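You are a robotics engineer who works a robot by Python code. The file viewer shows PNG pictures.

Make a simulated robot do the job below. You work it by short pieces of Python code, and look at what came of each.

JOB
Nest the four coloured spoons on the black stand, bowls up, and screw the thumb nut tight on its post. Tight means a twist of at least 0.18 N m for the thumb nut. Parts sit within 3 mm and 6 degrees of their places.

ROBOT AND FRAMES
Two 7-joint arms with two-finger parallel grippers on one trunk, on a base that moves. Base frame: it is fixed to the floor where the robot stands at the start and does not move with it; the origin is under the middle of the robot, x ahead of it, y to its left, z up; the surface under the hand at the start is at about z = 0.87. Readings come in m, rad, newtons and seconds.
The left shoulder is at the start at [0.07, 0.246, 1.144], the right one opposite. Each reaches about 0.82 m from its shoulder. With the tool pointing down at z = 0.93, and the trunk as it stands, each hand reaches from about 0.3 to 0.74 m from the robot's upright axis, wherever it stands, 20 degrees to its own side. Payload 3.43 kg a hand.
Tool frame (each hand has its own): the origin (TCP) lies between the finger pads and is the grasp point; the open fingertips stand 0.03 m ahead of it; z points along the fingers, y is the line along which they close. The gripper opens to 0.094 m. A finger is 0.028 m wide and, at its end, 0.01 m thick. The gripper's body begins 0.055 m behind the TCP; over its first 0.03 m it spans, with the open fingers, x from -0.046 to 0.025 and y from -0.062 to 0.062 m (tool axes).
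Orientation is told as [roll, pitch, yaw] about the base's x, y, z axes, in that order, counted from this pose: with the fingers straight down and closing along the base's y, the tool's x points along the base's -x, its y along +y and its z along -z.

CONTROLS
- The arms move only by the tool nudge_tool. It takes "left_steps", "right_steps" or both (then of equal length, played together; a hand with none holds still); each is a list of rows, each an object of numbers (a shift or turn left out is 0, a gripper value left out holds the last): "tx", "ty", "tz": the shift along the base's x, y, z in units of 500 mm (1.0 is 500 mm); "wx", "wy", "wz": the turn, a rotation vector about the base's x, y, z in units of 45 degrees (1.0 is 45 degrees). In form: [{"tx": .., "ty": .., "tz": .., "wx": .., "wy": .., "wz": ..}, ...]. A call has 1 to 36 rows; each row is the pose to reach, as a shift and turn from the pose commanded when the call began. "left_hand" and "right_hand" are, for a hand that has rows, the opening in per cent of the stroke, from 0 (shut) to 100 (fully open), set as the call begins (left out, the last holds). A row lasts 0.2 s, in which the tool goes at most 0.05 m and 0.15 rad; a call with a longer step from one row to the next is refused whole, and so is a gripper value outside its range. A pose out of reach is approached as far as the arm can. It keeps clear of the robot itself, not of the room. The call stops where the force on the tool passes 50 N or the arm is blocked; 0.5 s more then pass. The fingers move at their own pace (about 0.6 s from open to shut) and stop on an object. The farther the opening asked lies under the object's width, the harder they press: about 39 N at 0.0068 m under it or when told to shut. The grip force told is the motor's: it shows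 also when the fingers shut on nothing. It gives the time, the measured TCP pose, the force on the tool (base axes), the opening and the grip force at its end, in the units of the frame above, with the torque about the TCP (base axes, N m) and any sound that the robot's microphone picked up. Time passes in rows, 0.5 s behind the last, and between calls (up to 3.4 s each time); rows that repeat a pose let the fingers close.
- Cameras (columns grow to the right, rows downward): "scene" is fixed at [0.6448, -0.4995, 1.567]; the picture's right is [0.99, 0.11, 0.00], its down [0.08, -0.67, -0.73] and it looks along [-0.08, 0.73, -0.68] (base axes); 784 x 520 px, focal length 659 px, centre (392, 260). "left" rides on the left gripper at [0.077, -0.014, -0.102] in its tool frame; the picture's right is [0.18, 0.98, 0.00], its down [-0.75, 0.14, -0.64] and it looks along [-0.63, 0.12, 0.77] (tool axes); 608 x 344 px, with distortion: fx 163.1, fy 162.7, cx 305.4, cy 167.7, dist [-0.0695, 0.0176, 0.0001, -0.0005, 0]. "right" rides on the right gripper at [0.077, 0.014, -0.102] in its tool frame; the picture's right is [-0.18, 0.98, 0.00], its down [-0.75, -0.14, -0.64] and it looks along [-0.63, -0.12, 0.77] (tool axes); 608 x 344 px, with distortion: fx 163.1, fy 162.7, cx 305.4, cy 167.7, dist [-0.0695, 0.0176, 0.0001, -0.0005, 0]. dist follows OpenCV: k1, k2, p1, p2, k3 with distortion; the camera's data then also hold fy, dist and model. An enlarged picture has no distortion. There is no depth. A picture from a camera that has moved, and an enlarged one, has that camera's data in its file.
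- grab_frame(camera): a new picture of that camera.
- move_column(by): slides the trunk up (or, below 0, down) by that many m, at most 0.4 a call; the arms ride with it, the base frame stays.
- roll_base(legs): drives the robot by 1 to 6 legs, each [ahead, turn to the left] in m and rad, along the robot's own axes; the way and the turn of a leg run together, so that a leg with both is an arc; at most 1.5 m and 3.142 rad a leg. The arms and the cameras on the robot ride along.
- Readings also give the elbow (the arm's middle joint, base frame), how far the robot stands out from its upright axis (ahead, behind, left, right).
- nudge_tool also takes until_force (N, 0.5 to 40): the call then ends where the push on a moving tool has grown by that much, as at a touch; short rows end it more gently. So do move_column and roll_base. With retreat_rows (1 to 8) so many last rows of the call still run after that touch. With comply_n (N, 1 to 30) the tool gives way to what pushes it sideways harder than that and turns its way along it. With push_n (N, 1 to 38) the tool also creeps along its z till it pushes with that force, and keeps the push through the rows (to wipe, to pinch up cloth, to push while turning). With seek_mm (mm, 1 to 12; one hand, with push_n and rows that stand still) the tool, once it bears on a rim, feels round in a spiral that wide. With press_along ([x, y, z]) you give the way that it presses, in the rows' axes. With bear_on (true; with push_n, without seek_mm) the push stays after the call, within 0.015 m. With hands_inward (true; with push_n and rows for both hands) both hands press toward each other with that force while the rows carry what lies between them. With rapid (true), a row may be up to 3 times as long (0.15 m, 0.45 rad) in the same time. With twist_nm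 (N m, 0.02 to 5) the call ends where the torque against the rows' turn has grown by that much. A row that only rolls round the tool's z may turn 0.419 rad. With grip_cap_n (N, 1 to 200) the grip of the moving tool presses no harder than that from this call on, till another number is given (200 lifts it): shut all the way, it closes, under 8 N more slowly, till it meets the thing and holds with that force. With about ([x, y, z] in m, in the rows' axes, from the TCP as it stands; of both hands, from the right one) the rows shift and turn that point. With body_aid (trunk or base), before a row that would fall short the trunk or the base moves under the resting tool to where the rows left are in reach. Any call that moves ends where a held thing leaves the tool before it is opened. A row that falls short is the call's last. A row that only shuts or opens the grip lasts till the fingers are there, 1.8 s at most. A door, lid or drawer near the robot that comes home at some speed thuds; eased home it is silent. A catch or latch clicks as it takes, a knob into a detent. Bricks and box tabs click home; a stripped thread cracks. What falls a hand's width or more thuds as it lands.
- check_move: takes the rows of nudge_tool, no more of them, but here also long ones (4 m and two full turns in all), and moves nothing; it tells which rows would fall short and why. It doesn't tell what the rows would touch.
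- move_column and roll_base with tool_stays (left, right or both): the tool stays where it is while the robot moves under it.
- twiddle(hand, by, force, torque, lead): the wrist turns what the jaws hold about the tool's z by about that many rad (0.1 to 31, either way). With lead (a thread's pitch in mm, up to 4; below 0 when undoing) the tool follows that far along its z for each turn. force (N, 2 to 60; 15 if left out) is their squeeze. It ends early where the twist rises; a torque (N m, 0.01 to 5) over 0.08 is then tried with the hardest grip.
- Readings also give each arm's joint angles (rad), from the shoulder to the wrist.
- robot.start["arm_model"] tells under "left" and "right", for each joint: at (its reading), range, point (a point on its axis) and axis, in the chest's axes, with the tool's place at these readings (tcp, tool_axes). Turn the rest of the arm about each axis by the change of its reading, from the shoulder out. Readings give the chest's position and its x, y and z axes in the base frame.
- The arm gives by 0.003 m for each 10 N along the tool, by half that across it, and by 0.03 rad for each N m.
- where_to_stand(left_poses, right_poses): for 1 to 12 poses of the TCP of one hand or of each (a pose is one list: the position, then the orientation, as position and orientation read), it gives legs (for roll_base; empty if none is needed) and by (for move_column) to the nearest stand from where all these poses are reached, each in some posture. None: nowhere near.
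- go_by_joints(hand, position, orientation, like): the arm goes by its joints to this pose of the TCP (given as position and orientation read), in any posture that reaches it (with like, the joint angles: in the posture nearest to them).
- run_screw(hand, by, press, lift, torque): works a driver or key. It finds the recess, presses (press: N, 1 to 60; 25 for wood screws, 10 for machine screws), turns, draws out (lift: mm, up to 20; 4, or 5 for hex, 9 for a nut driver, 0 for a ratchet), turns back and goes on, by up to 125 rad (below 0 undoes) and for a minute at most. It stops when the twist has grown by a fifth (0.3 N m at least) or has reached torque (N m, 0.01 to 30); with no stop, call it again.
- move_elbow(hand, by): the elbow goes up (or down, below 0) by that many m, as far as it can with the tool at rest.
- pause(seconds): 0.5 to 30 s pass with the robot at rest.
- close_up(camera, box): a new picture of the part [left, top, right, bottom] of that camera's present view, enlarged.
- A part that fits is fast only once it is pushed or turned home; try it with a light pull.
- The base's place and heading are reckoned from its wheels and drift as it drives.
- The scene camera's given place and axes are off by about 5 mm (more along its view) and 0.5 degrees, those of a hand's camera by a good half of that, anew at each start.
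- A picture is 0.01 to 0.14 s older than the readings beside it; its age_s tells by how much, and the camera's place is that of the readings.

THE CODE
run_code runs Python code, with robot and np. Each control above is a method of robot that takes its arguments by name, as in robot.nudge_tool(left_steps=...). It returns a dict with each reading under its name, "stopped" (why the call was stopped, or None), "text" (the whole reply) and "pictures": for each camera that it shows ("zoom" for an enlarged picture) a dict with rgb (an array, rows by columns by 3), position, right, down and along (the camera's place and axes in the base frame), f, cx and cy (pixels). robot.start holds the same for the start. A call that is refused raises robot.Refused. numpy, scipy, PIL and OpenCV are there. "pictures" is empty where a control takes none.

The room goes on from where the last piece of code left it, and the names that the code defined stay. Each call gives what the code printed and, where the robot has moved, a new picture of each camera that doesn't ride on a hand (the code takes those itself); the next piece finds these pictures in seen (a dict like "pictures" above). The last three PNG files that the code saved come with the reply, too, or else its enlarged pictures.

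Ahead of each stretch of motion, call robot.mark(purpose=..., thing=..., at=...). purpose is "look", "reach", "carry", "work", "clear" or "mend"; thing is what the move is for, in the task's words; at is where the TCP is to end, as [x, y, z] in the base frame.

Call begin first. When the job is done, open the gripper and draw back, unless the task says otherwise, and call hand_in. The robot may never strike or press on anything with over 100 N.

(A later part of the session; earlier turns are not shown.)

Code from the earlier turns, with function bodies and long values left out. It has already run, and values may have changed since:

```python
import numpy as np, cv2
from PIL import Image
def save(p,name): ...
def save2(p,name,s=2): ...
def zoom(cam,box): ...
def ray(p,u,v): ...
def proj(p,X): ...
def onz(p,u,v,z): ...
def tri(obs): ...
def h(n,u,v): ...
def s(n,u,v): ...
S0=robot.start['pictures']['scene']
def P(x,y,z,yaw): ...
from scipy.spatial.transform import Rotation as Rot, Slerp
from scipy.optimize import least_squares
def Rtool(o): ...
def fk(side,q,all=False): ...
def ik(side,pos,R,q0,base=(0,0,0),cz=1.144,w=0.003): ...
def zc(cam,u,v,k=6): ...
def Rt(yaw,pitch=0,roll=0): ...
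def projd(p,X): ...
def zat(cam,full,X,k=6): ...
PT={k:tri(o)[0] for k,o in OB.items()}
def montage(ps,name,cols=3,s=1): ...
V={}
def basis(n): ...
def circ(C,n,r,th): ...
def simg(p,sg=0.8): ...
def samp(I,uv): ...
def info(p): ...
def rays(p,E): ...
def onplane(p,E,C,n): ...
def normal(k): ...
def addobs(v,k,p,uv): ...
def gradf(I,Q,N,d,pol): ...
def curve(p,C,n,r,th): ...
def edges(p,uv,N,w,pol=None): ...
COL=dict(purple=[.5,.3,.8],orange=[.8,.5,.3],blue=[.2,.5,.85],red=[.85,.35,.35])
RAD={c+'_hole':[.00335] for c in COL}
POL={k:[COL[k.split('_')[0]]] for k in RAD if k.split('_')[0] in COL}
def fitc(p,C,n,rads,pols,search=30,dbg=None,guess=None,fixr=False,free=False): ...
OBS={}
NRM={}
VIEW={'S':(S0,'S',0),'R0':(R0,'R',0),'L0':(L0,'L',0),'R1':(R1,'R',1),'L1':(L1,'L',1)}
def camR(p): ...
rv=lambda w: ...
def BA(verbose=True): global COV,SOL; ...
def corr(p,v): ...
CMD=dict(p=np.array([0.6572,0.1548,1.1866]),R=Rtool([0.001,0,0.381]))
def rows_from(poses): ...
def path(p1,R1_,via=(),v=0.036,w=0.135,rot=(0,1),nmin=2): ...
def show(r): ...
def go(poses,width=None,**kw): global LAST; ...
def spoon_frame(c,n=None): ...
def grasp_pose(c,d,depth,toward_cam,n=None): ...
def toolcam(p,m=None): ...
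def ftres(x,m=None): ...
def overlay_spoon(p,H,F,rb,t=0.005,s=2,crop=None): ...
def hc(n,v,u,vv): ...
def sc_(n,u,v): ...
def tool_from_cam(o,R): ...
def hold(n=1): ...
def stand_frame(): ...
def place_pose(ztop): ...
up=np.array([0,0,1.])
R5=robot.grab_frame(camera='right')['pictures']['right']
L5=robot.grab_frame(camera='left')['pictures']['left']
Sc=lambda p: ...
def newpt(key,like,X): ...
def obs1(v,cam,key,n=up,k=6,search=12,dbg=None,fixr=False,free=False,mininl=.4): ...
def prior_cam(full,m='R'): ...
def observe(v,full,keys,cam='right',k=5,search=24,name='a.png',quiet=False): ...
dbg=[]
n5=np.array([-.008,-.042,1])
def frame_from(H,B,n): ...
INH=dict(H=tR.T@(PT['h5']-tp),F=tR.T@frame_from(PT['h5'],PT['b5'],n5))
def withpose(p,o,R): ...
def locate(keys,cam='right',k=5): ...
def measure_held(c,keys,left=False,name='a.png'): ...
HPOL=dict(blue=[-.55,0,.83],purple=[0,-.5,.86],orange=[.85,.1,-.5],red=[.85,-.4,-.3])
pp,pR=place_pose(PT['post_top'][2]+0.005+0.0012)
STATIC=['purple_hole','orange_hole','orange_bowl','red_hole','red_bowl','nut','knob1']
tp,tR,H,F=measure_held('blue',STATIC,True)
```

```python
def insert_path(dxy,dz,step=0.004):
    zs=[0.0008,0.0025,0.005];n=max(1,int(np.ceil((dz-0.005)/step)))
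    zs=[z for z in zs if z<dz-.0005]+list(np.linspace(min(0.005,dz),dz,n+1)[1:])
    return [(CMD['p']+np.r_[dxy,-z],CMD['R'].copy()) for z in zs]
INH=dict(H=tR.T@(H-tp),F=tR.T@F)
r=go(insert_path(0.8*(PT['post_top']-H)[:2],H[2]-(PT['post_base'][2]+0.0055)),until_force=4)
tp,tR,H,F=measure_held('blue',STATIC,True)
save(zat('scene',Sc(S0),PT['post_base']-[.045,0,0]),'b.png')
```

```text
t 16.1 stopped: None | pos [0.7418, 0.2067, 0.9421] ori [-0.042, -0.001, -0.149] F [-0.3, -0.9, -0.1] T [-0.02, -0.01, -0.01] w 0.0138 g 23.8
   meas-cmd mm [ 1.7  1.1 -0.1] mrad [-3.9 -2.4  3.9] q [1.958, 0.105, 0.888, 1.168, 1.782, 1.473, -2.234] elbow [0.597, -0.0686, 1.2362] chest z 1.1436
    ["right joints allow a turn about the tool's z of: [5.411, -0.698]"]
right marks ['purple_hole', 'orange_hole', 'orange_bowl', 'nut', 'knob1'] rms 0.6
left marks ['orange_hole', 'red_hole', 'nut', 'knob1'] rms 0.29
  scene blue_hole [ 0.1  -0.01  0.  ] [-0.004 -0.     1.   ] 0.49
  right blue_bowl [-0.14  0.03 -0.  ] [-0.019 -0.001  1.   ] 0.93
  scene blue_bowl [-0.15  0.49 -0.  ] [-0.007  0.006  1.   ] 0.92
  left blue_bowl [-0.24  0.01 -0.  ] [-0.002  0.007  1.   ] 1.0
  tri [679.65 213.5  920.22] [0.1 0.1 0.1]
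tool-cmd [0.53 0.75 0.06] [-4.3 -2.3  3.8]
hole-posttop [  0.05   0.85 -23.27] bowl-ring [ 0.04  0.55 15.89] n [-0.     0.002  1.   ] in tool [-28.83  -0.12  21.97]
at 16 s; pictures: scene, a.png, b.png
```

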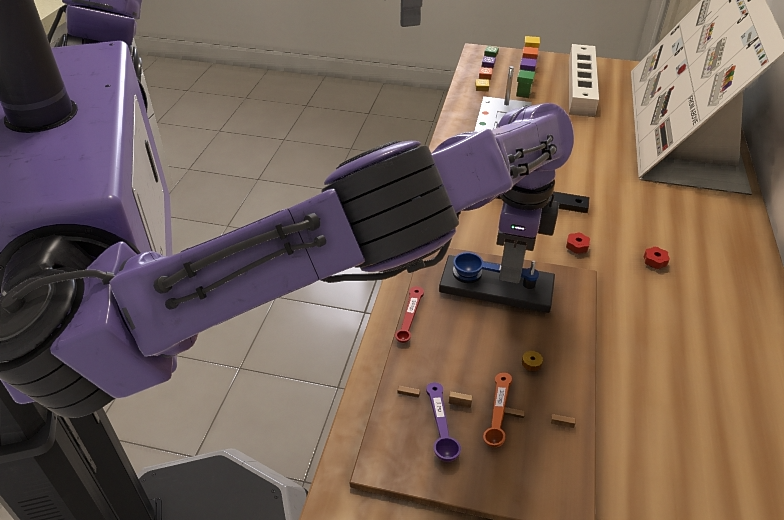

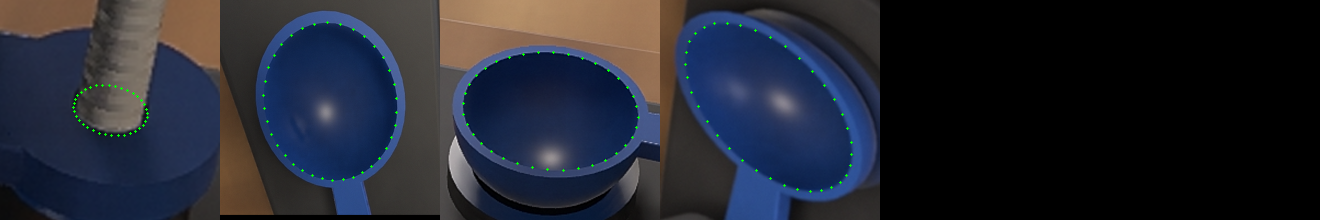

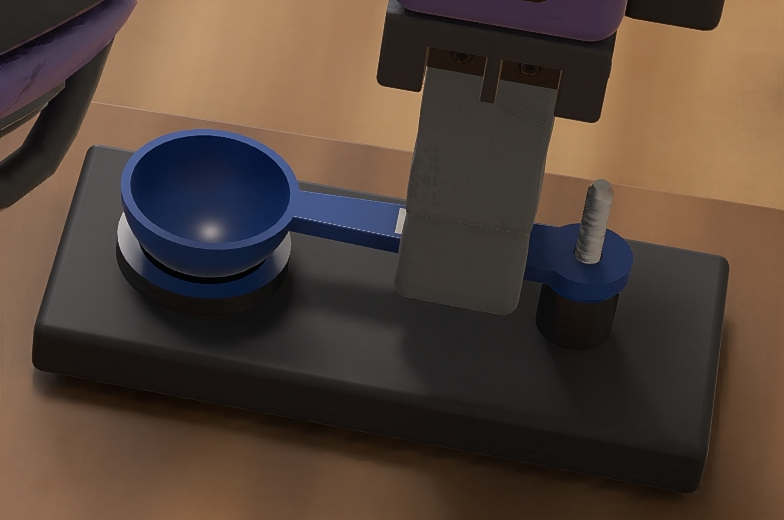

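```python
def sync(tp,tR,a=1.0):
    CMD['p']=CMD['p']+a*(tp-CMD['p']);CMD['R']=rv(a*Rot.from_matrix(tR@CMD['R'].T).as_rotvec())@CMD['R']
sync(tp,tR,.6)
robot.mark(purpose='clear',thing='blue spoon',at=CMD['p'].tolist())
r=go(hold(1),width=0.028)
p=zat('scene',Sc(S0),PT['post_base']-[.045,0,0]);save(p,'b.png')
gp,gR=grasp_pose('purple',0.043,0.0057,True,[.007,.107,.994]);pre=gp-0.028*gR[:,2]
ps=path(pre,gR,via=[CMD['p']+0.11*up,pre+0.07*up],rot=(0.1,0.85),v=0.036)
for p_,R_ in ps: print(np.round(p_,3))
robot.mark(purpose='reach',thing='purple spoon',at=gp.tolist())
r=go(ps)
R6=robot.grab_frame(camera='right')['pictures']['right']
observe('R6',R6,['purple_hole','purple_bowl','orange_hole','orange_bowl','red_bowl','nut']);BA(False)
tp,tR=tool_from_cam(*SOL['cams']['R6']);print((tp-CMD['p'])*1e3,Rot.from_matrix(tR@CMD['R'].T).as_rotvec()*1e3)
save2(R6,'c.png')
```

```text
t 16.8 stopped: None | pos [0.742, 0.207, 0.9418] ori [-0.042, -0.001, -0.147] F [-0.4, 0.3, 1.1] T [0.02, 0.02, -0.04] w 0.0274 g 0.0
   meas-cmd mm [ 1.6  0.9 -0.4] mrad [-1.3 -1.   3.6] q [1.958, 0.105, 0.888, 1.168, 1.78, 1.473, -2.234] elbow [0.597, -0.0686, 1.2362] chest z 1.1436
    ['right_mean force: [0.08, -0.32, 0.19]', "right joints allow a turn about the tool's z of: [5.411, -0.698]"]
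[0.74  0.204 0.958]
[0.735 0.191 0.983]
[0.726 0.167 1.   ]
[0.719 0.146 1.007]
[0.712 0.127 1.01 ]
[0.705 0.107 1.011]
[0.698 0.088 1.01 ]
[0.69  0.069 1.007]
[0.683 0.048 1.002]
[0.675 0.025 0.995]
[ 0.664 -0.003  0.979]
[ 0.658 -0.022  0.958]
[ 0.656 -0.025  0.943]
t 19.9 stopped: None | pos [0.6589, -0.0266, 0.9414] ori [-0.035, -0.101, -1.345] F [-0.8, 0.2, 0.1] T [-0.01, 0.0, 0.01] w 0.0274 g 0.1
   meas-cmd mm [ 2.5 -1.3 -1.5] mrad [0.3 4.9 4.7] q [2.445, 0.749, 0.545, 2.122, 1.588, 1.316, -0.841] elbow [0.56, -0.2782, 1.2976] chest z 1.1439
    ["right joints allow a turn about the tool's z of: [3.84, -2.094]"]
R6 purple_hole [-0.   0.2 -0. ] [0.037 0.174 0.984] [3.38] 0.94
R6 purple_bowl [ 0.   0.1 -0. ] [0.004 0.11  0.994] [13.22] 1.0
R6 orange_hole [0.1 0.2 0. ] [-0.183  0.074  0.98 ] [3.44] 1.0
R6 orange_bowl [ 0.   0.1 -0. ] [-0.198  0.105  0.975] [10.44] 0.99
R6 nut [0.3 0.3 0. ] [0. 0. 1.] [3.34] 1.0
rms 0.31 []
[ 2.42687418 -0.53467681 -1.10338296] [-0.09878561  4.08678906  3.94885865]
at 20 s; pictures: scene, b.png, a.png, c.png
```

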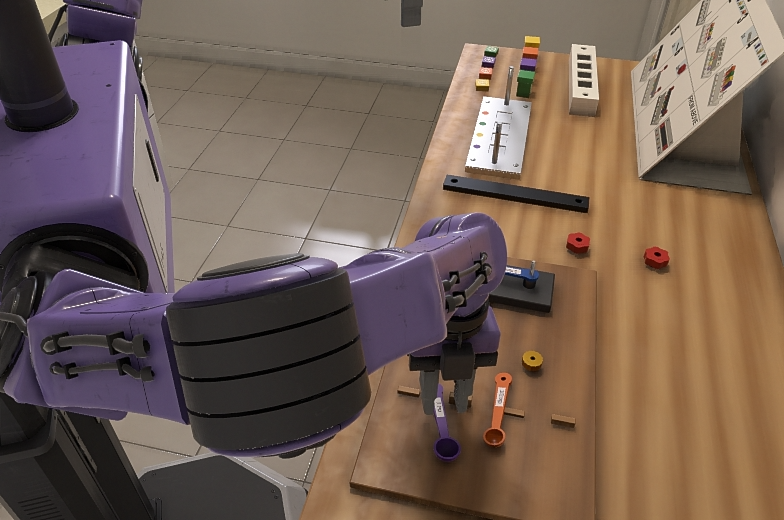

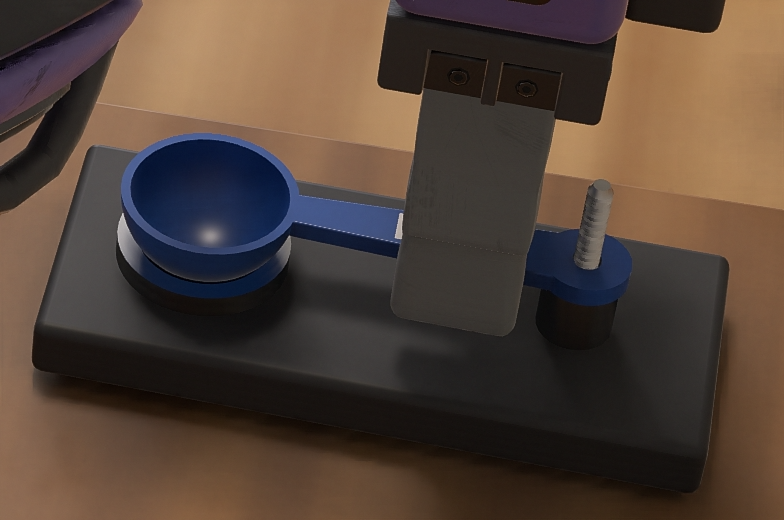

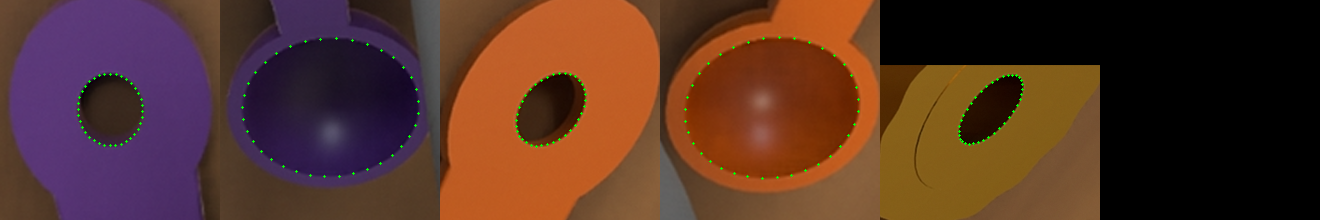

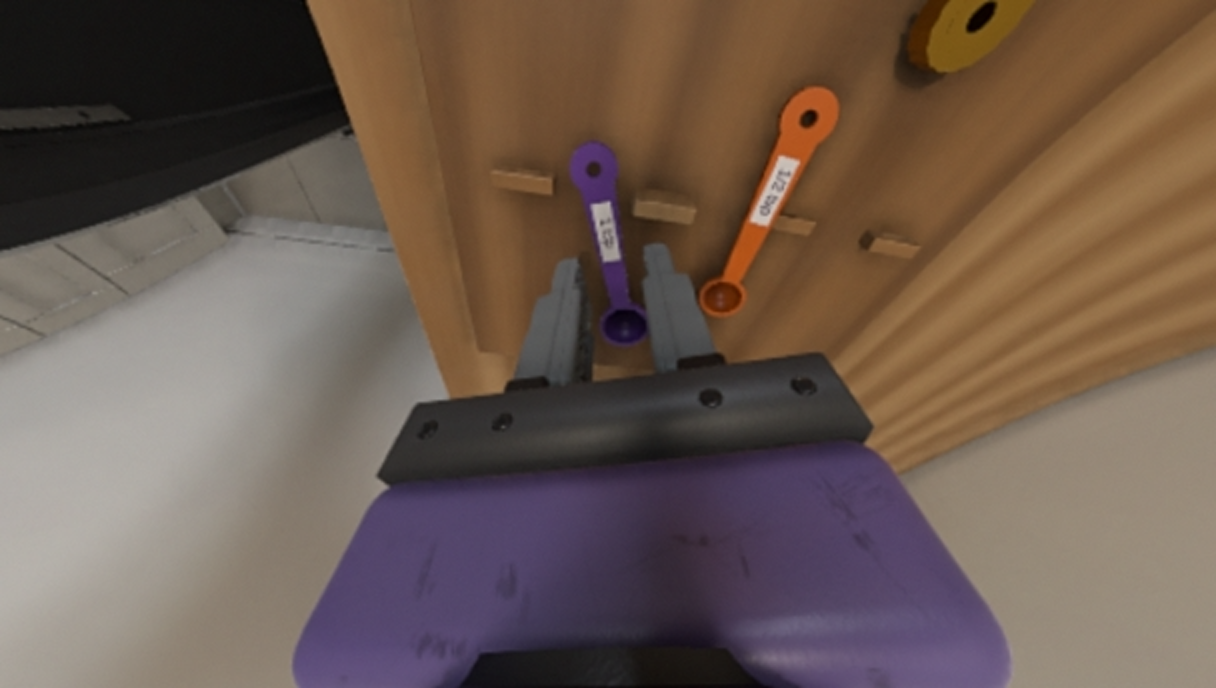

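```python
sync(tp,tR)
NRM['purple']=np.array([.006,.108,.994])
gp,gR=grasp_pose('purple',0.044,0.0056,True,NRM['purple'])
r=go(path(gp,gR,via=[gp-0.015*gR[:,2]],v=0.016))
full,o,R=locate(['purple_hole','purple_bowl','orange_hole','orange_bowl']);tp,tR=tool_from_cam(o,R)
print((tp-CMD['p'])*1e3,'hole in tool',tR.T@(PT['purple_hole']-tp)*1e3,'bowl',tR.T@(PT['purple_bowl']-tp)*1e3)
save2(zc('right',305,120,2.5),'b.png')
```

```text
t 21.2 stopped: None | pos [0.656, -0.0296, 0.9158] ori [-0.026, -0.103, -1.352] F [1.0, -0.2, -0.4] T [0.0, 0.0, 0.01] w 0.0274 g 0.0
   meas-cmd mm [-0.4 -0.5  0.5] mrad [ 0.4 -3.5 -1.5] q [2.391, 0.747, 0.524, 2.138, 1.538, 1.248, -0.764] elbow [0.5697, -0.2755, 1.2873] chest z 1.1439
    ["right joints allow a turn about the tool's z of: [3.84, -2.094]"]
right marks ['purple_hole', 'purple_bowl', 'orange_hole', 'orange_bowl'] rms 0.42
[-1.1716986  -0.53219047 -0.24068391] hole in tool [44.23727207  1.01199693 24.10702643] bowl [-45.91114565   1.29663171  24.09594009]
at 21 s; pictures: scene, b.png
```

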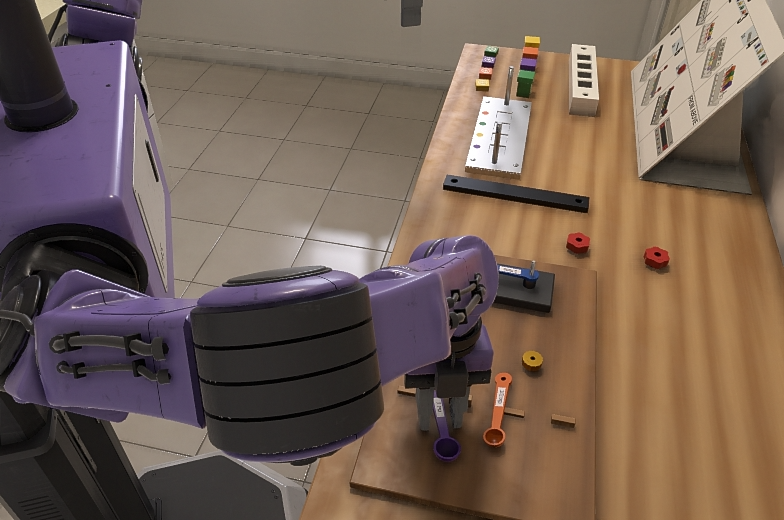

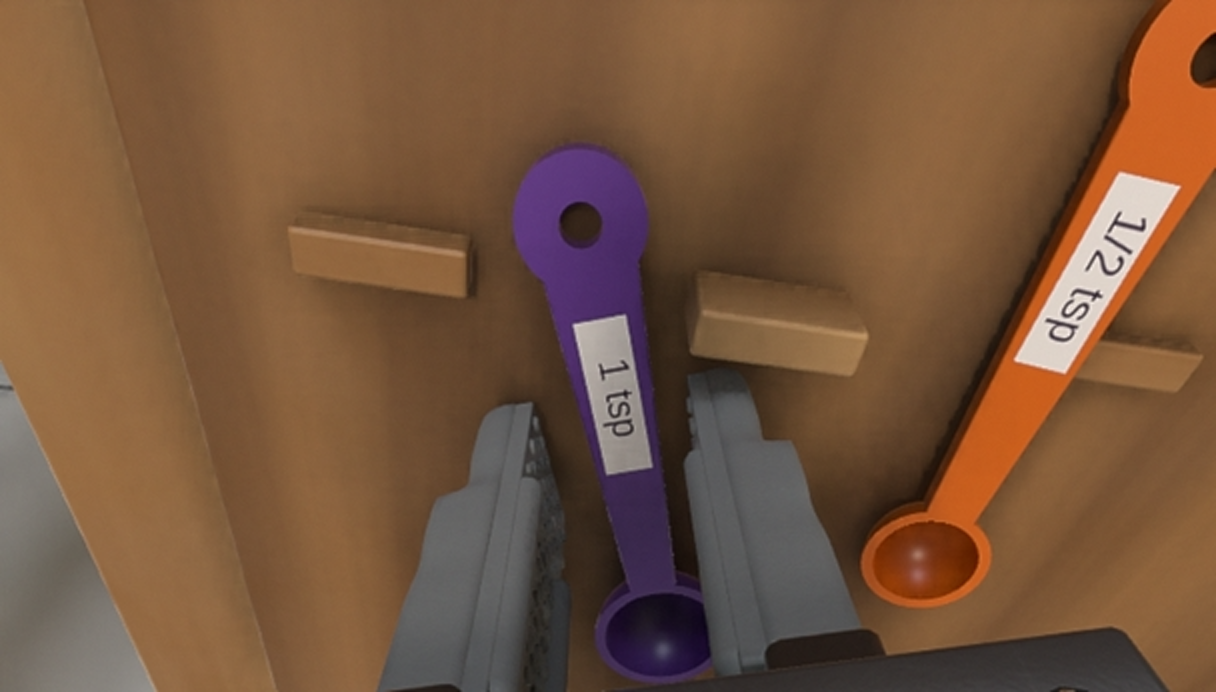

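```python
p=withpose(zc('right',305,120,2.5),o,R);Fp=spoon_frame('purple',NRM['purple'])
X=onplane(p,(np.array([[573,322],[626,315],[653,468],[606,474]])-.5)/2,PT['purple_hole'],Fp[:,2]);LC=(X-PT['purple_hole'])@Fp;print(LC*1e3)
LAB=(LC[:2,0].mean(),LC[2:,0].mean(),np.abs(LC[:,1]).mean())
def spoon_model(c):
    th=np.linspace(0,2*np.pi,48,endpoint=False);cs=np.c_[np.cos(th),np.sin(th),0*th];M=[]
    M.append((.00337*cs,cs,HPOL[c]));M.append((RAD[c+'_bowl'][0]*cs-[.0901,0,0],cs,COL[c]))
    x0,x1,w=LAB;lp={'blue':[-1,0,0],'purple':[0,-1,0],'orange':[0,0,-1],'red':[0,-.7,-.7]}[c]
    for sg in(-1,1):
        x=np.linspace(x0-.001,x1+.001,14);M.append((np.c_[x,0*x+sg*w,0*x],np.tile([0,sg,0.],(14,1)),lp))
    for x,sg in((x0,1),(x1,-1)):
        y=np.linspace(-w+.001,w-.001,8);M.append((np.c_[0*y+x,y,0*y],np.tile([sg,0,0.],(8,1)),lp))
    return M
def fit_spoon(c,pics,H,F,name='a.png',ws=(14,8,4,2.5,2)):
    M=spoon_model(c);H0,F0=H.copy(),F.copy()
    for w in ws:
        D=[]
        for p in pics:
            for X,Nn,pol in M:
                Xw=H+X@F.T;uv=proj(p,Xw);t=proj(p,Xw+1e-4*np.cross([0,0,1],Nn)@F.T)-uv;t/=np.linalg.norm(t,axis=1)[:,None]
                N=np.c_[t[:,1],-t[:,0]];N*=np.sign(((proj(p,Xw+1e-4*Nn@F.T)-uv)*N).sum(1))[:,None]
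                E,ok=edges(p,uv,N,w,pol)
                if ok.any(): D.append((p,X[ok],E[ok],N[ok]))
        def f(x):
            Fx=rv(x[3:])@F
            return np.concatenate([((proj(p,H+x[:3]+X@Fx.T)-E)*N).sum(1) for p,X,E,N in D]+[(H+x[:3]-H0)/.002,Rot.from_matrix(Fx@F0.T).as_rotvec()/.06])
        s_=least_squares(f,np.zeros(6),x_scale=[1e-3]*3+[.02]*3,loss='cauchy',f_scale=max(.4,w/5));H=H+s_.x[:3];F=rv(s_.x[3:])@F
    ims=[]
    for p in pics:
        im=p['rgb'].copy()
        for X,_,_ in M:
            for e in proj(p,H+X@F.T): cv2.circle(im,(int(round(e[0])),int(round(e[1]))),0,(0,255,0),-1)
        ims.append(im)
    montage(ims,name,cols=2);print('inliers',int((np.abs(s_.fun)<.7).sum()),'of',len(s_.fun))
    return H,F
def measure_spoon(c,keys,cams=('scene',),name='a.png',pose=None):
    full,o,R=locate(keys);tp,tR=tool_from_cam(o,R);F=tR@INH['F'];H=tp+tR@INH['H']
    if pose is not None: H,F=pose
    pics=[withpose(zat('right',withpose(full,o,R),H-.03*F[:,0],3),o,R)]
    if 'scene' in cams: pics.append(Sc(zat('scene',Sc(S0),H-.045*F[:,0])))
    if 'left' in cams:
        fl,ol,Rl=locate(keys,'left',6);pics.append(withpose(zat('left',withpose(fl,ol,Rl),H-.045*F[:,0],4.5),ol,Rl))
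    H,F=fit_spoon(c,pics,H,F,name)
    print('tool-cmd',np.round((tp-CMD['p'])*1e3,2),np.round(Rot.from_matrix(tR@CMD['R'].T).as_rotvec()*1e3,1))
    print('hole-posttop',np.round((H-PT['post_top'])*1e3,2),'bowl-ring',np.round((H-.0901*F[:,0]-PT['ring'])*1e3,2),'n',np.round(F[:,2],3))
    print('in tool',np.round(tR.T@(H-tp)*1e3,2),'axis',np.round(tR.T@F[:,0],3),'normal',np.round(tR.T@F[:,2],3))
    return tp,tR,H,F
INH=dict(H=tR.T@(PT['purple_hole']-tp)*[1,0,1],F=tR.T@Fp);sync(tp,tR,.6)
r=go(hold(1),width=0,grip_cap_n=25)
tp,tR,H,F=measure_spoon('purple',['orange_hole','orange_bowl'])
```

```text
[[-14.67188541   4.43482584  -0.        ]
 [-15.18184542  -4.54835748  -0.        ]
 [-45.37343036  -4.56242784   0.        ]
 [-44.97566618   4.57581381   0.        ]]
t 22.3 stopped: None | pos [0.6562, -0.0295, 0.9155] ori [-0.026, -0.103, -1.352] F [0.9, 0.5, 0.3] T [0.01, -0.01, 0.01] w 0.0126 g 20.6
   meas-cmd mm [ 0.5 -0.   0.3] mrad [-0.2 -0.9  0.1] q [2.389, 0.745, 0.525, 2.136, 1.536, 1.246, -0.766] elbow [0.5697, -0.2755, 1.2873] chest z 1.1439
    ['right_mean force: [-0.09, -0.34, -0.25]', "right joints allow a turn about the tool's z of: [3.84, -2.094]"]
right marks ['orange_hole', 'orange_bowl'] rms 0.37
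inliers 168 of 178
tool-cmd [-0.35 -0.21 -0.36] [ 0.8 -1.6 -1. ]
hole-posttop [-123.81 -189.57  -56.8 ] bowl-ring [ -13.99 -289.62   -8.72] n [-0.026  0.095  0.995]
in tool [44.21 -0.61 23.56] axis [ 1.    -0.013 -0.004] normal [-0.004 -0.03  -1.   ]
at 22 s; pictures: scene, a.png
```

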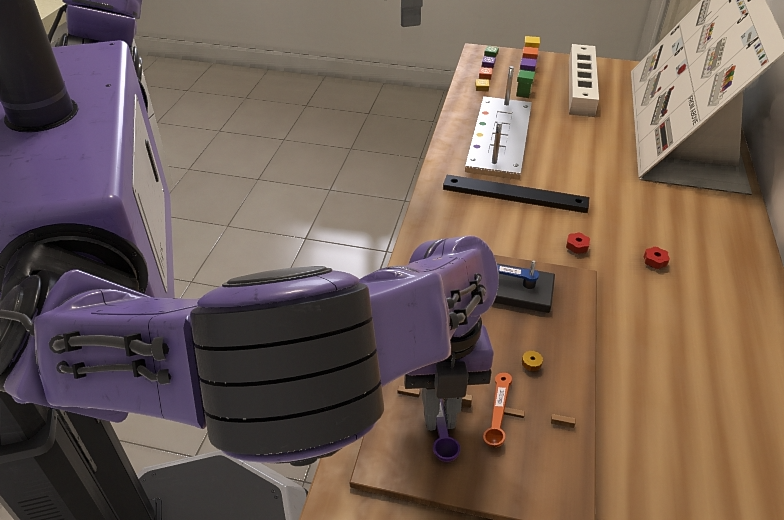

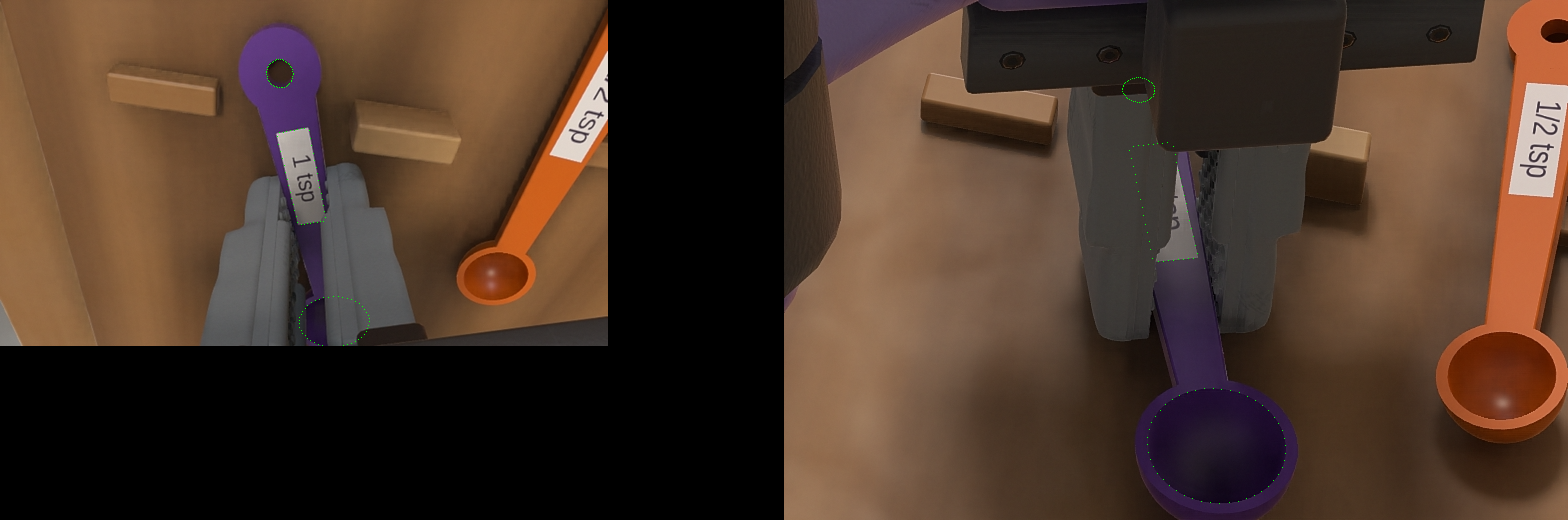

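```python
INH=dict(H=tR.T@(H-tp),F=tR.T@F);sync(tp,tR,.5)
pp,pR=place_pose(PT['post_top'][2]+0.005+0.004)
ps=path(pp,pR,via=[CMD['p']+0.12*up,pp+0.06*up],rot=(0.1,0.85),v=0.032,w=0.14)
def listing(ps):
    for p_,R_ in ps: print(np.round(p_,3),'hole',np.round(p_+R_@INH['H'],3),'bowl',np.round(p_+R_@(INH['H']-.09*INH['F'][:,0]),3))
listing(ps)
ck=robot.check_move(right_steps=rows_from(ps))['text'];print(ck);assert 'every row' in ck
robot.mark(purpose='carry',thing='purple spoon',at=place_pose(PT['post_base'][2]+.011)[0].tolist())
r=go(ps)
STATIC=['orange_hole','orange_bowl','red_hole','red_bowl','nut','knob1']
tp,tR,H,F=measure_spoon('purple',STATIC,('scene','left'))
save2(zc('right',298,100,4),'b.png')
```

```text
[ 0.656 -0.028  0.929] hole [0.646 0.012 0.901] bowl [ 0.666 -0.075  0.91 ]
[ 0.658 -0.02   0.953] hole [0.648 0.02  0.925] bowl [ 0.668 -0.067  0.934]
[ 0.664 -0.002  0.976] hole [0.658 0.039 0.948] bowl [ 0.668 -0.05   0.957]
[0.668 0.013 0.987] hole [0.669 0.055 0.96 ] bowl [ 0.666 -0.035  0.968]
[0.672 0.026 0.995] hole [0.679 0.068 0.968] bowl [ 0.664 -0.021  0.975]
[0.676 0.039 1.001] hole [0.688 0.08  0.974] bowl [ 0.662 -0.006  0.981]
[0.68  0.052 1.005] hole [0.698 0.091 0.979] bowl [0.659 0.009 0.985]
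[0.683 0.065 1.009] hole [0.707 0.1   0.983] bowl [0.657 0.025 0.988]
[0.687 0.077 1.011] hole [0.715 0.11  0.986] bowl [0.656 0.042 0.99 ]
[0.691 0.09  1.013] hole [0.723 0.118 0.988] bowl [0.655 0.059 0.992]
[0.695 0.103 1.015] hole [0.731 0.126 0.989] bowl [0.655 0.077 0.993]
[0.699 0.116 1.015] hole [0.738 0.134 0.99 ] bowl [0.656 0.096 0.993]
[0.703 0.129 1.015] hole [0.744 0.142 0.991] bowl [0.658 0.116 0.992]
[0.707 0.144 1.014] hole [0.75  0.151 0.99 ] bowl [0.661 0.137 0.991]
[0.712 0.16  1.011] hole [0.756 0.161 0.987] bowl [0.666 0.16  0.988]
[0.718 0.182 1.004] hole [0.762 0.177 0.981] bowl [0.673 0.188 0.981]
[0.724 0.201 0.99 ] hole [0.768 0.196 0.966] bowl [0.679 0.209 0.966]
[0.725 0.206 0.976] hole [0.769 0.2   0.953] bowl [0.68  0.213 0.953]
every row is in reach
t 26.5 stopped: None | pos [0.7228, 0.2086, 0.978] ori [-0.033, -0.006, 2.986] F [0.3, -0.1, 0.3] T [0.04, 0.01, 0.0] w 0.0126 g 20.9
   meas-cmd mm [-2.4  2.9  1.6] mrad [ 3.3  1.4 -1. ] q [2.135, 0.115, 0.798, 1.311, 2.0, 1.34, 0.951] elbow [0.583, -0.0825, 1.2814] chest z 1.1431
    ["right joints allow a turn about the tool's z of: [2.269, -4.014]"]
right marks ['orange_hole', 'red_hole', 'red_bowl', 'nut', 'knob1'] rms 0.76
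left marks ['orange_hole', 'red_hole', 'nut', 'knob1'] rms 0.29
inliers 247 of 276
tool-cmd [-2.23  1.39  2.21] [ 5.3  2.3 -3. ]
hole-posttop [-2.27  1.39 10.9 ] bowl-ring [-2.07  1.74 50.55] n [ 0.003 -0.012  1.   ]
in tool [44.24 -0.62 23.75] axis [ 1.    -0.012 -0.002] normal [-0.003 -0.024 -1.   ]
at 27 s; pictures: scene, a.png, b.png
```

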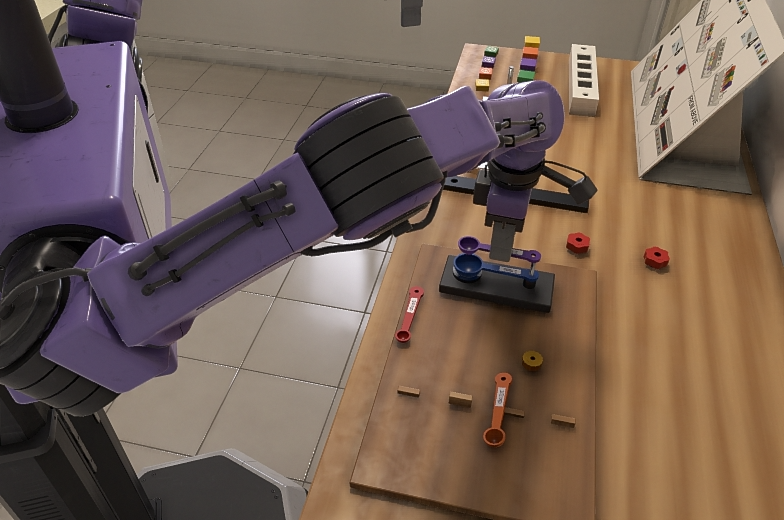

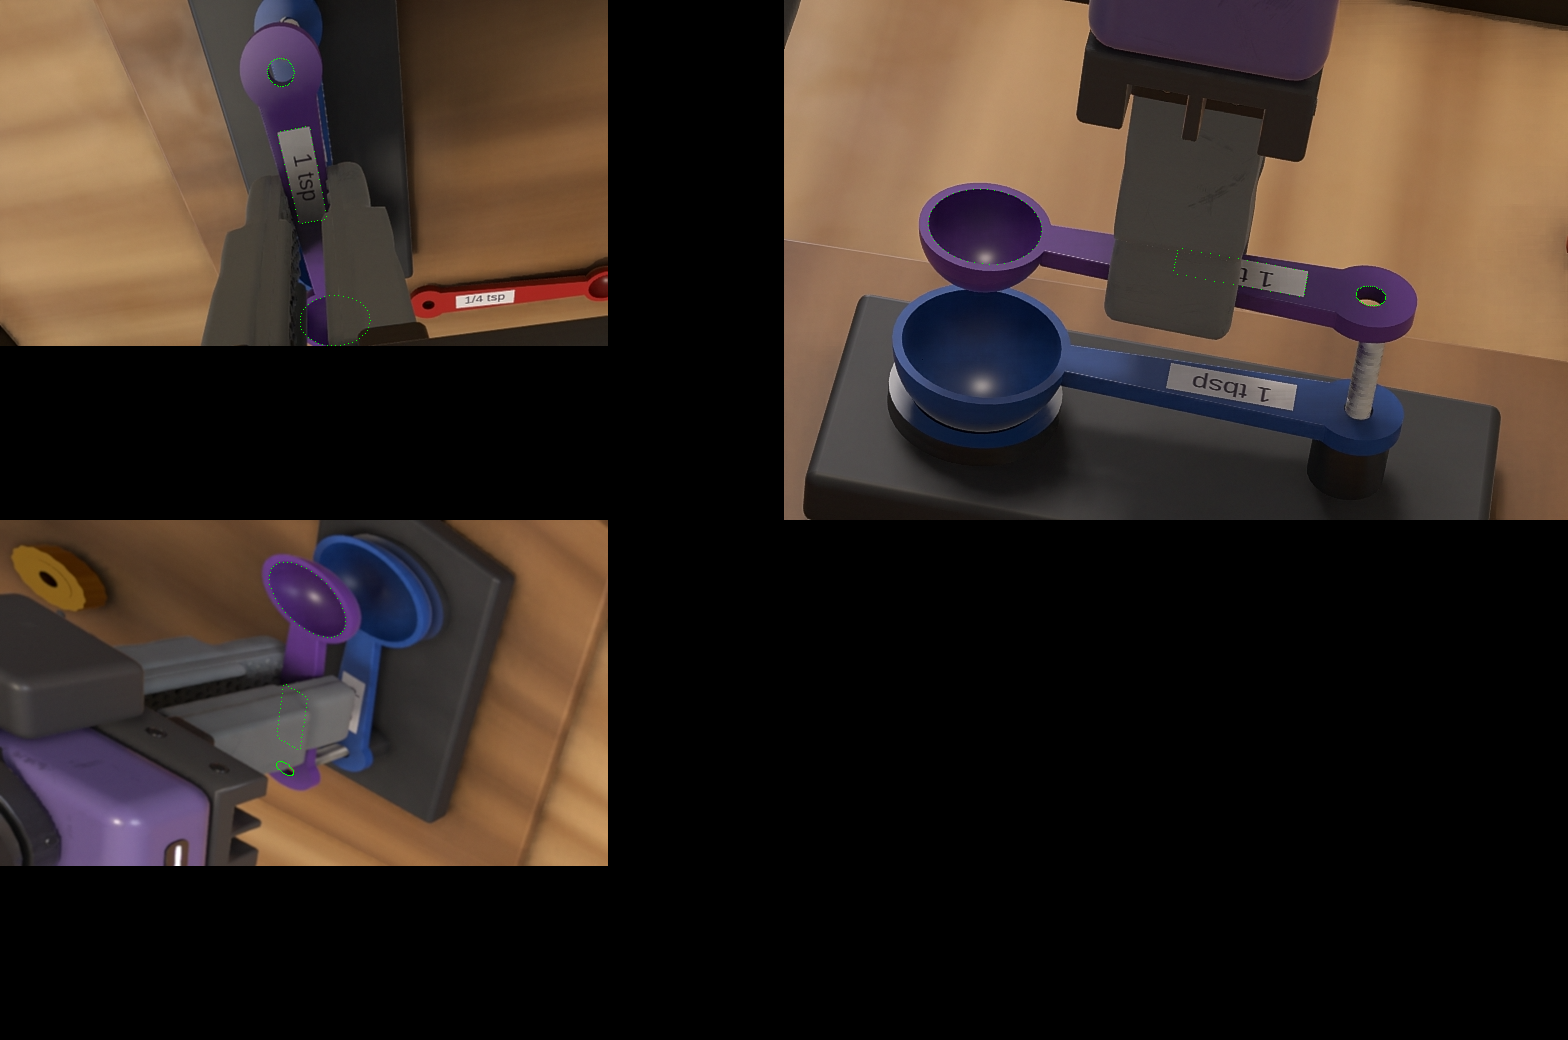

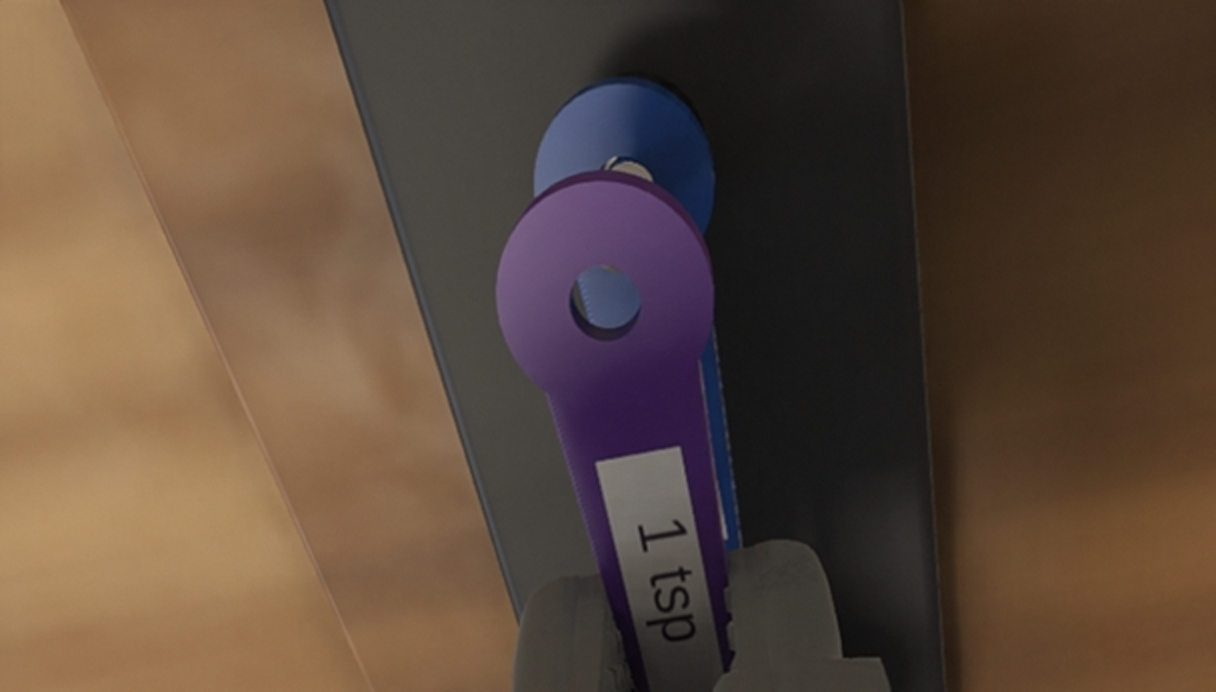

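```python
INH=dict(H=tR.T@(H-tp),F=tR.T@F);sync(tp,tR,.72)
pp,pR=place_pose(PT['post_top'][2]+0.005+0.001)
r=go(path(pp,pR,v=0.015))
tp,tR,H,F=measure_spoon('purple',STATIC,('scene','left'))
def posttop_view(name='b.png'):
    p=toolcam(zc('right',295,92,6));im=cv2.resize(p['rgb'],None,fx=2,fy=2,interpolation=cv2.INTER_CUBIC)
    for e in proj(p,(circ(PT['post_top'],up,.0021,np.linspace(0,6.28,16))-tp)@tR): cv2.circle(im,(int(round(e[0]*2+.5)),int(round(e[1]*2+.5))),1,(0,255,0),-1)
    Image.fromarray(im).save(name)
posttop_view()
```

```text
t 27.4 stopped: None | pos [0.7275, 0.2057, 0.9735] ori [-0.026, -0.007, 2.987] F [0.5, -0.3, -0.6] T [0.01, -0.01, -0.03] w 0.0126 g 20.4
   meas-cmd mm [ 2.4 -0.1 -0. ] mrad [ 2.9  3.9 -1.1] q [2.124, 0.112, 0.791, 1.3, 1.995, 1.344, 0.944] elbow [0.5873, -0.0801, 1.2783] chest z 1.1431
    ["right joints allow a turn about the tool's z of: [2.443, -3.84]"]
right marks ['orange_hole', 'red_hole', 'red_bowl', 'nut', 'knob1'] rms 0.65
left marks ['orange_hole', 'red_hole', 'nut', 'knob1'] rms 0.33
inliers 250 of 291
tool-cmd [ 0.69 -0.16  0.86] [ 2.2  2.  -3.6]
hole-posttop [ 0.44 -0.13  6.56] bowl-ring [ 0.59 -0.13 46.4 ] n [ 0.006 -0.003  1.   ]
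in tool [44.04 -0.71 23.94] axis [ 1.    -0.015  0.002] normal [ 0.001 -0.024 -1.   ]
at 27 s; pictures: scene, a.png, b.png
```

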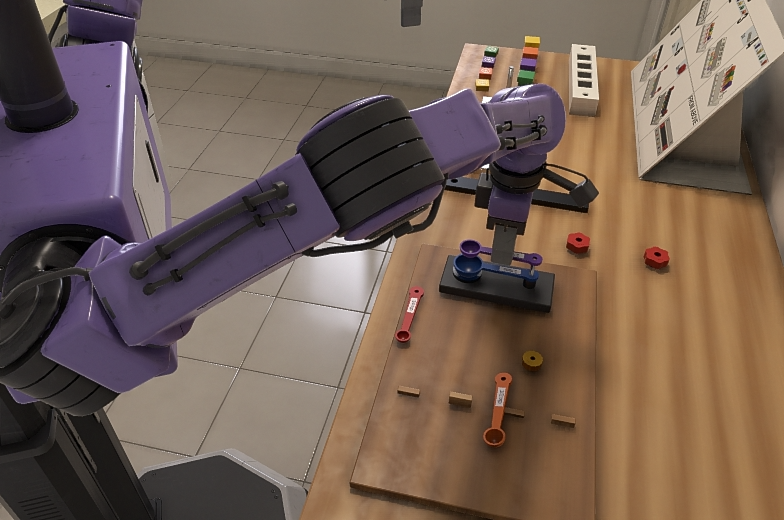

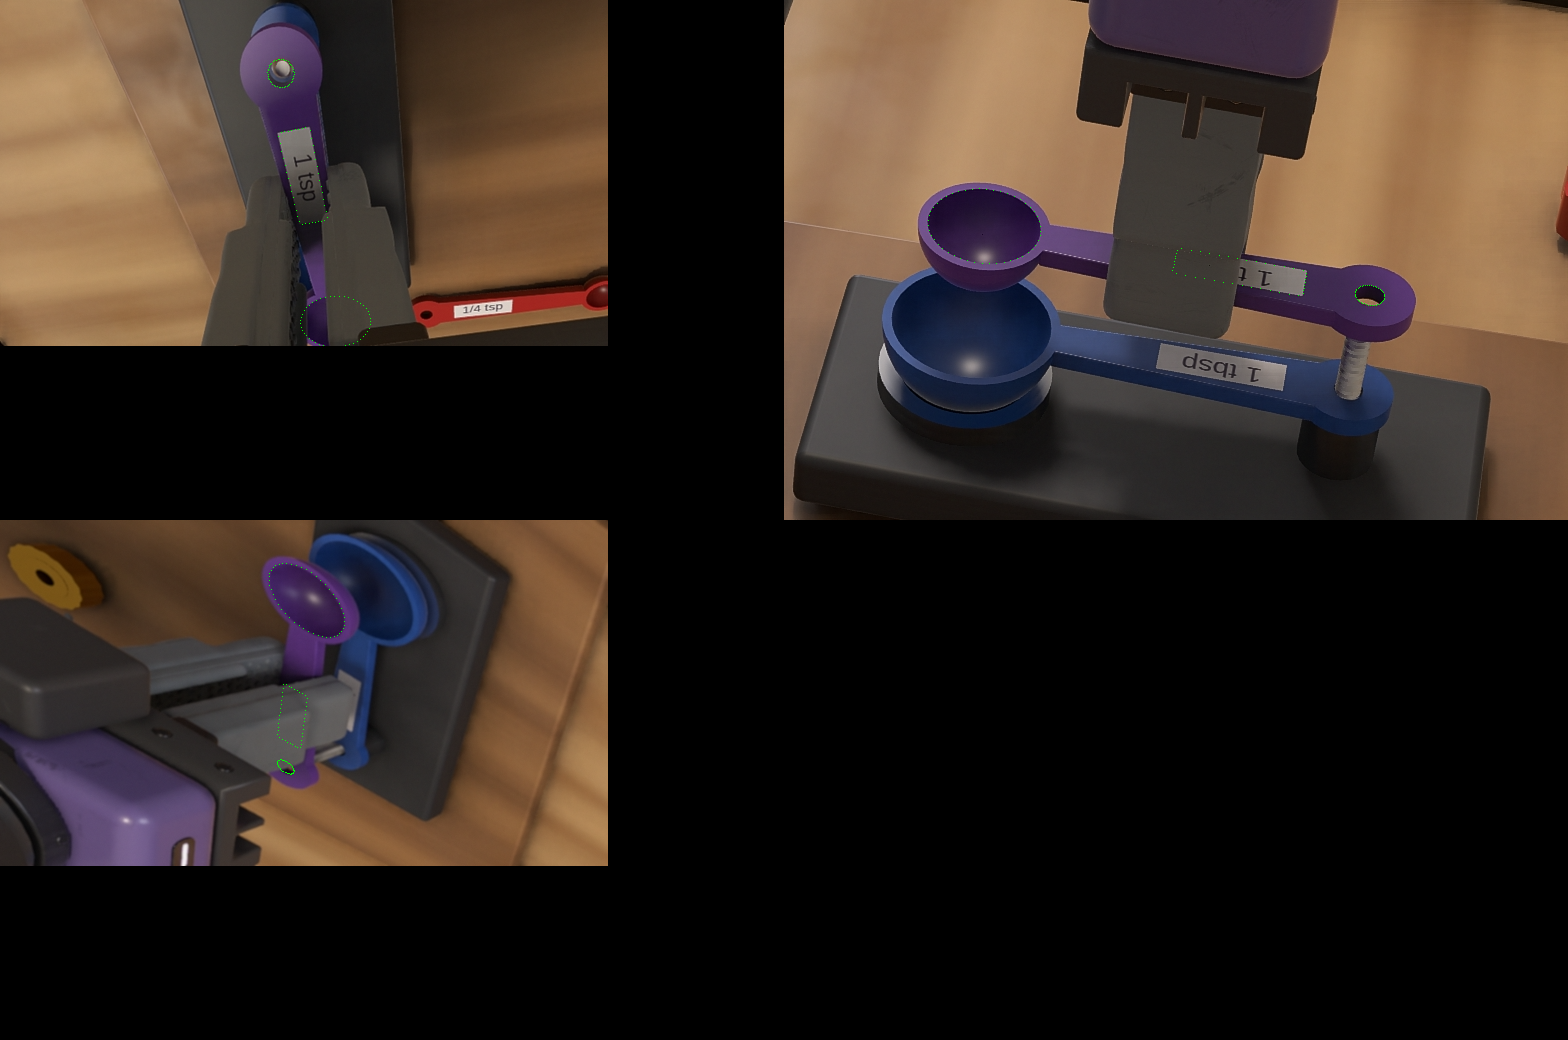

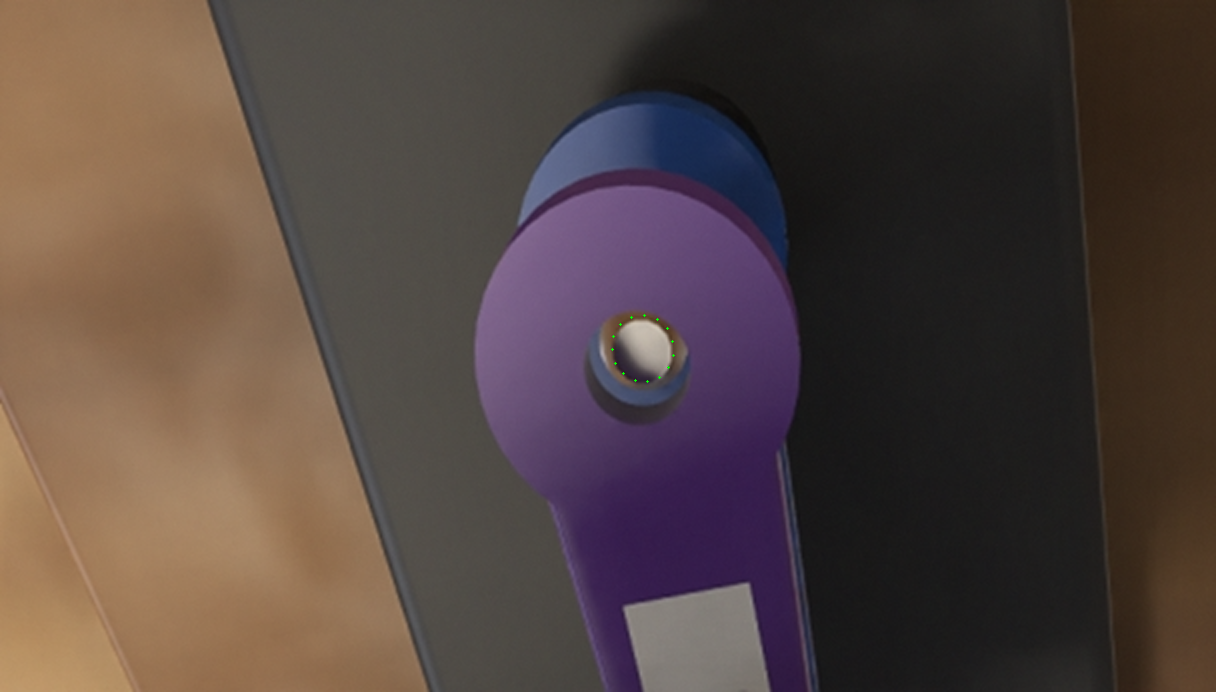

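```python
INH=dict(H=tR.T@(H-tp),F=tR.T@F)
r=go(insert_path(0.8*(PT['post_top']-H)[:2],H[2]-(PT['post_base'][2]+0.011)),until_force=4)
tp,tR,H,F=measure_spoon('purple',STATIC,('scene','left'))
print('above collar',H[2]-PT['post_base'][2])
save(zat('scene',Sc(S0),PT['post_base']-[.045,0,0]),'b.png')
```

```text
t 29.5 stopped: stopped in row 8 (right hand): the force on the tool changed by as much as was asked; the commanded pose now lies on the row's line, as far along as the tool got | pos [0.7261, 0.2054, 0.9558] ori [-0.021, -0.007, 2.992] F [-0.9, 1.6, -1.5] T [0.08, 0.04, 0.07] w 0.0126 g 20.8
   meas-cmd mm [0. 0. 0.] mrad [0. 0. 0.] q [2.098, 0.098, 0.766, 1.302, 2.011, 1.299, 0.953] elbow [0.5879, -0.0782, 1.2721] chest z 1.1439
    ["right joints allow a turn about the tool's z of: [2.269, -4.014]", "stopped in row 8 (right hand): the force on the tool changed by as much as was asked; the commanded pose now lies on the row's line, as far along as the tool got"]
right marks ['orange_hole', 'nut', 'knob1'] rms 0.6
left marks ['orange_hole', 'red_hole', 'nut', 'knob1'] rms 0.59
inliers 220 of 247
tool-cmd [-0.53 -0.25 -0.81] [-1.2 -2.  -1.7]
hole-posttop [  0.31  -0.33 -12.25] bowl-ring [ 0.33 -1.29 25.81] n [-0.013  0.002  1.   ]
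in tool [44.13 -0.94 23.37] axis [ 1.    -0.02  -0.018] normal [-0.018 -0.02  -1.   ]
above collar 0.017149567511725694
at 30 s; pictures: scene, a.png, b.png
```

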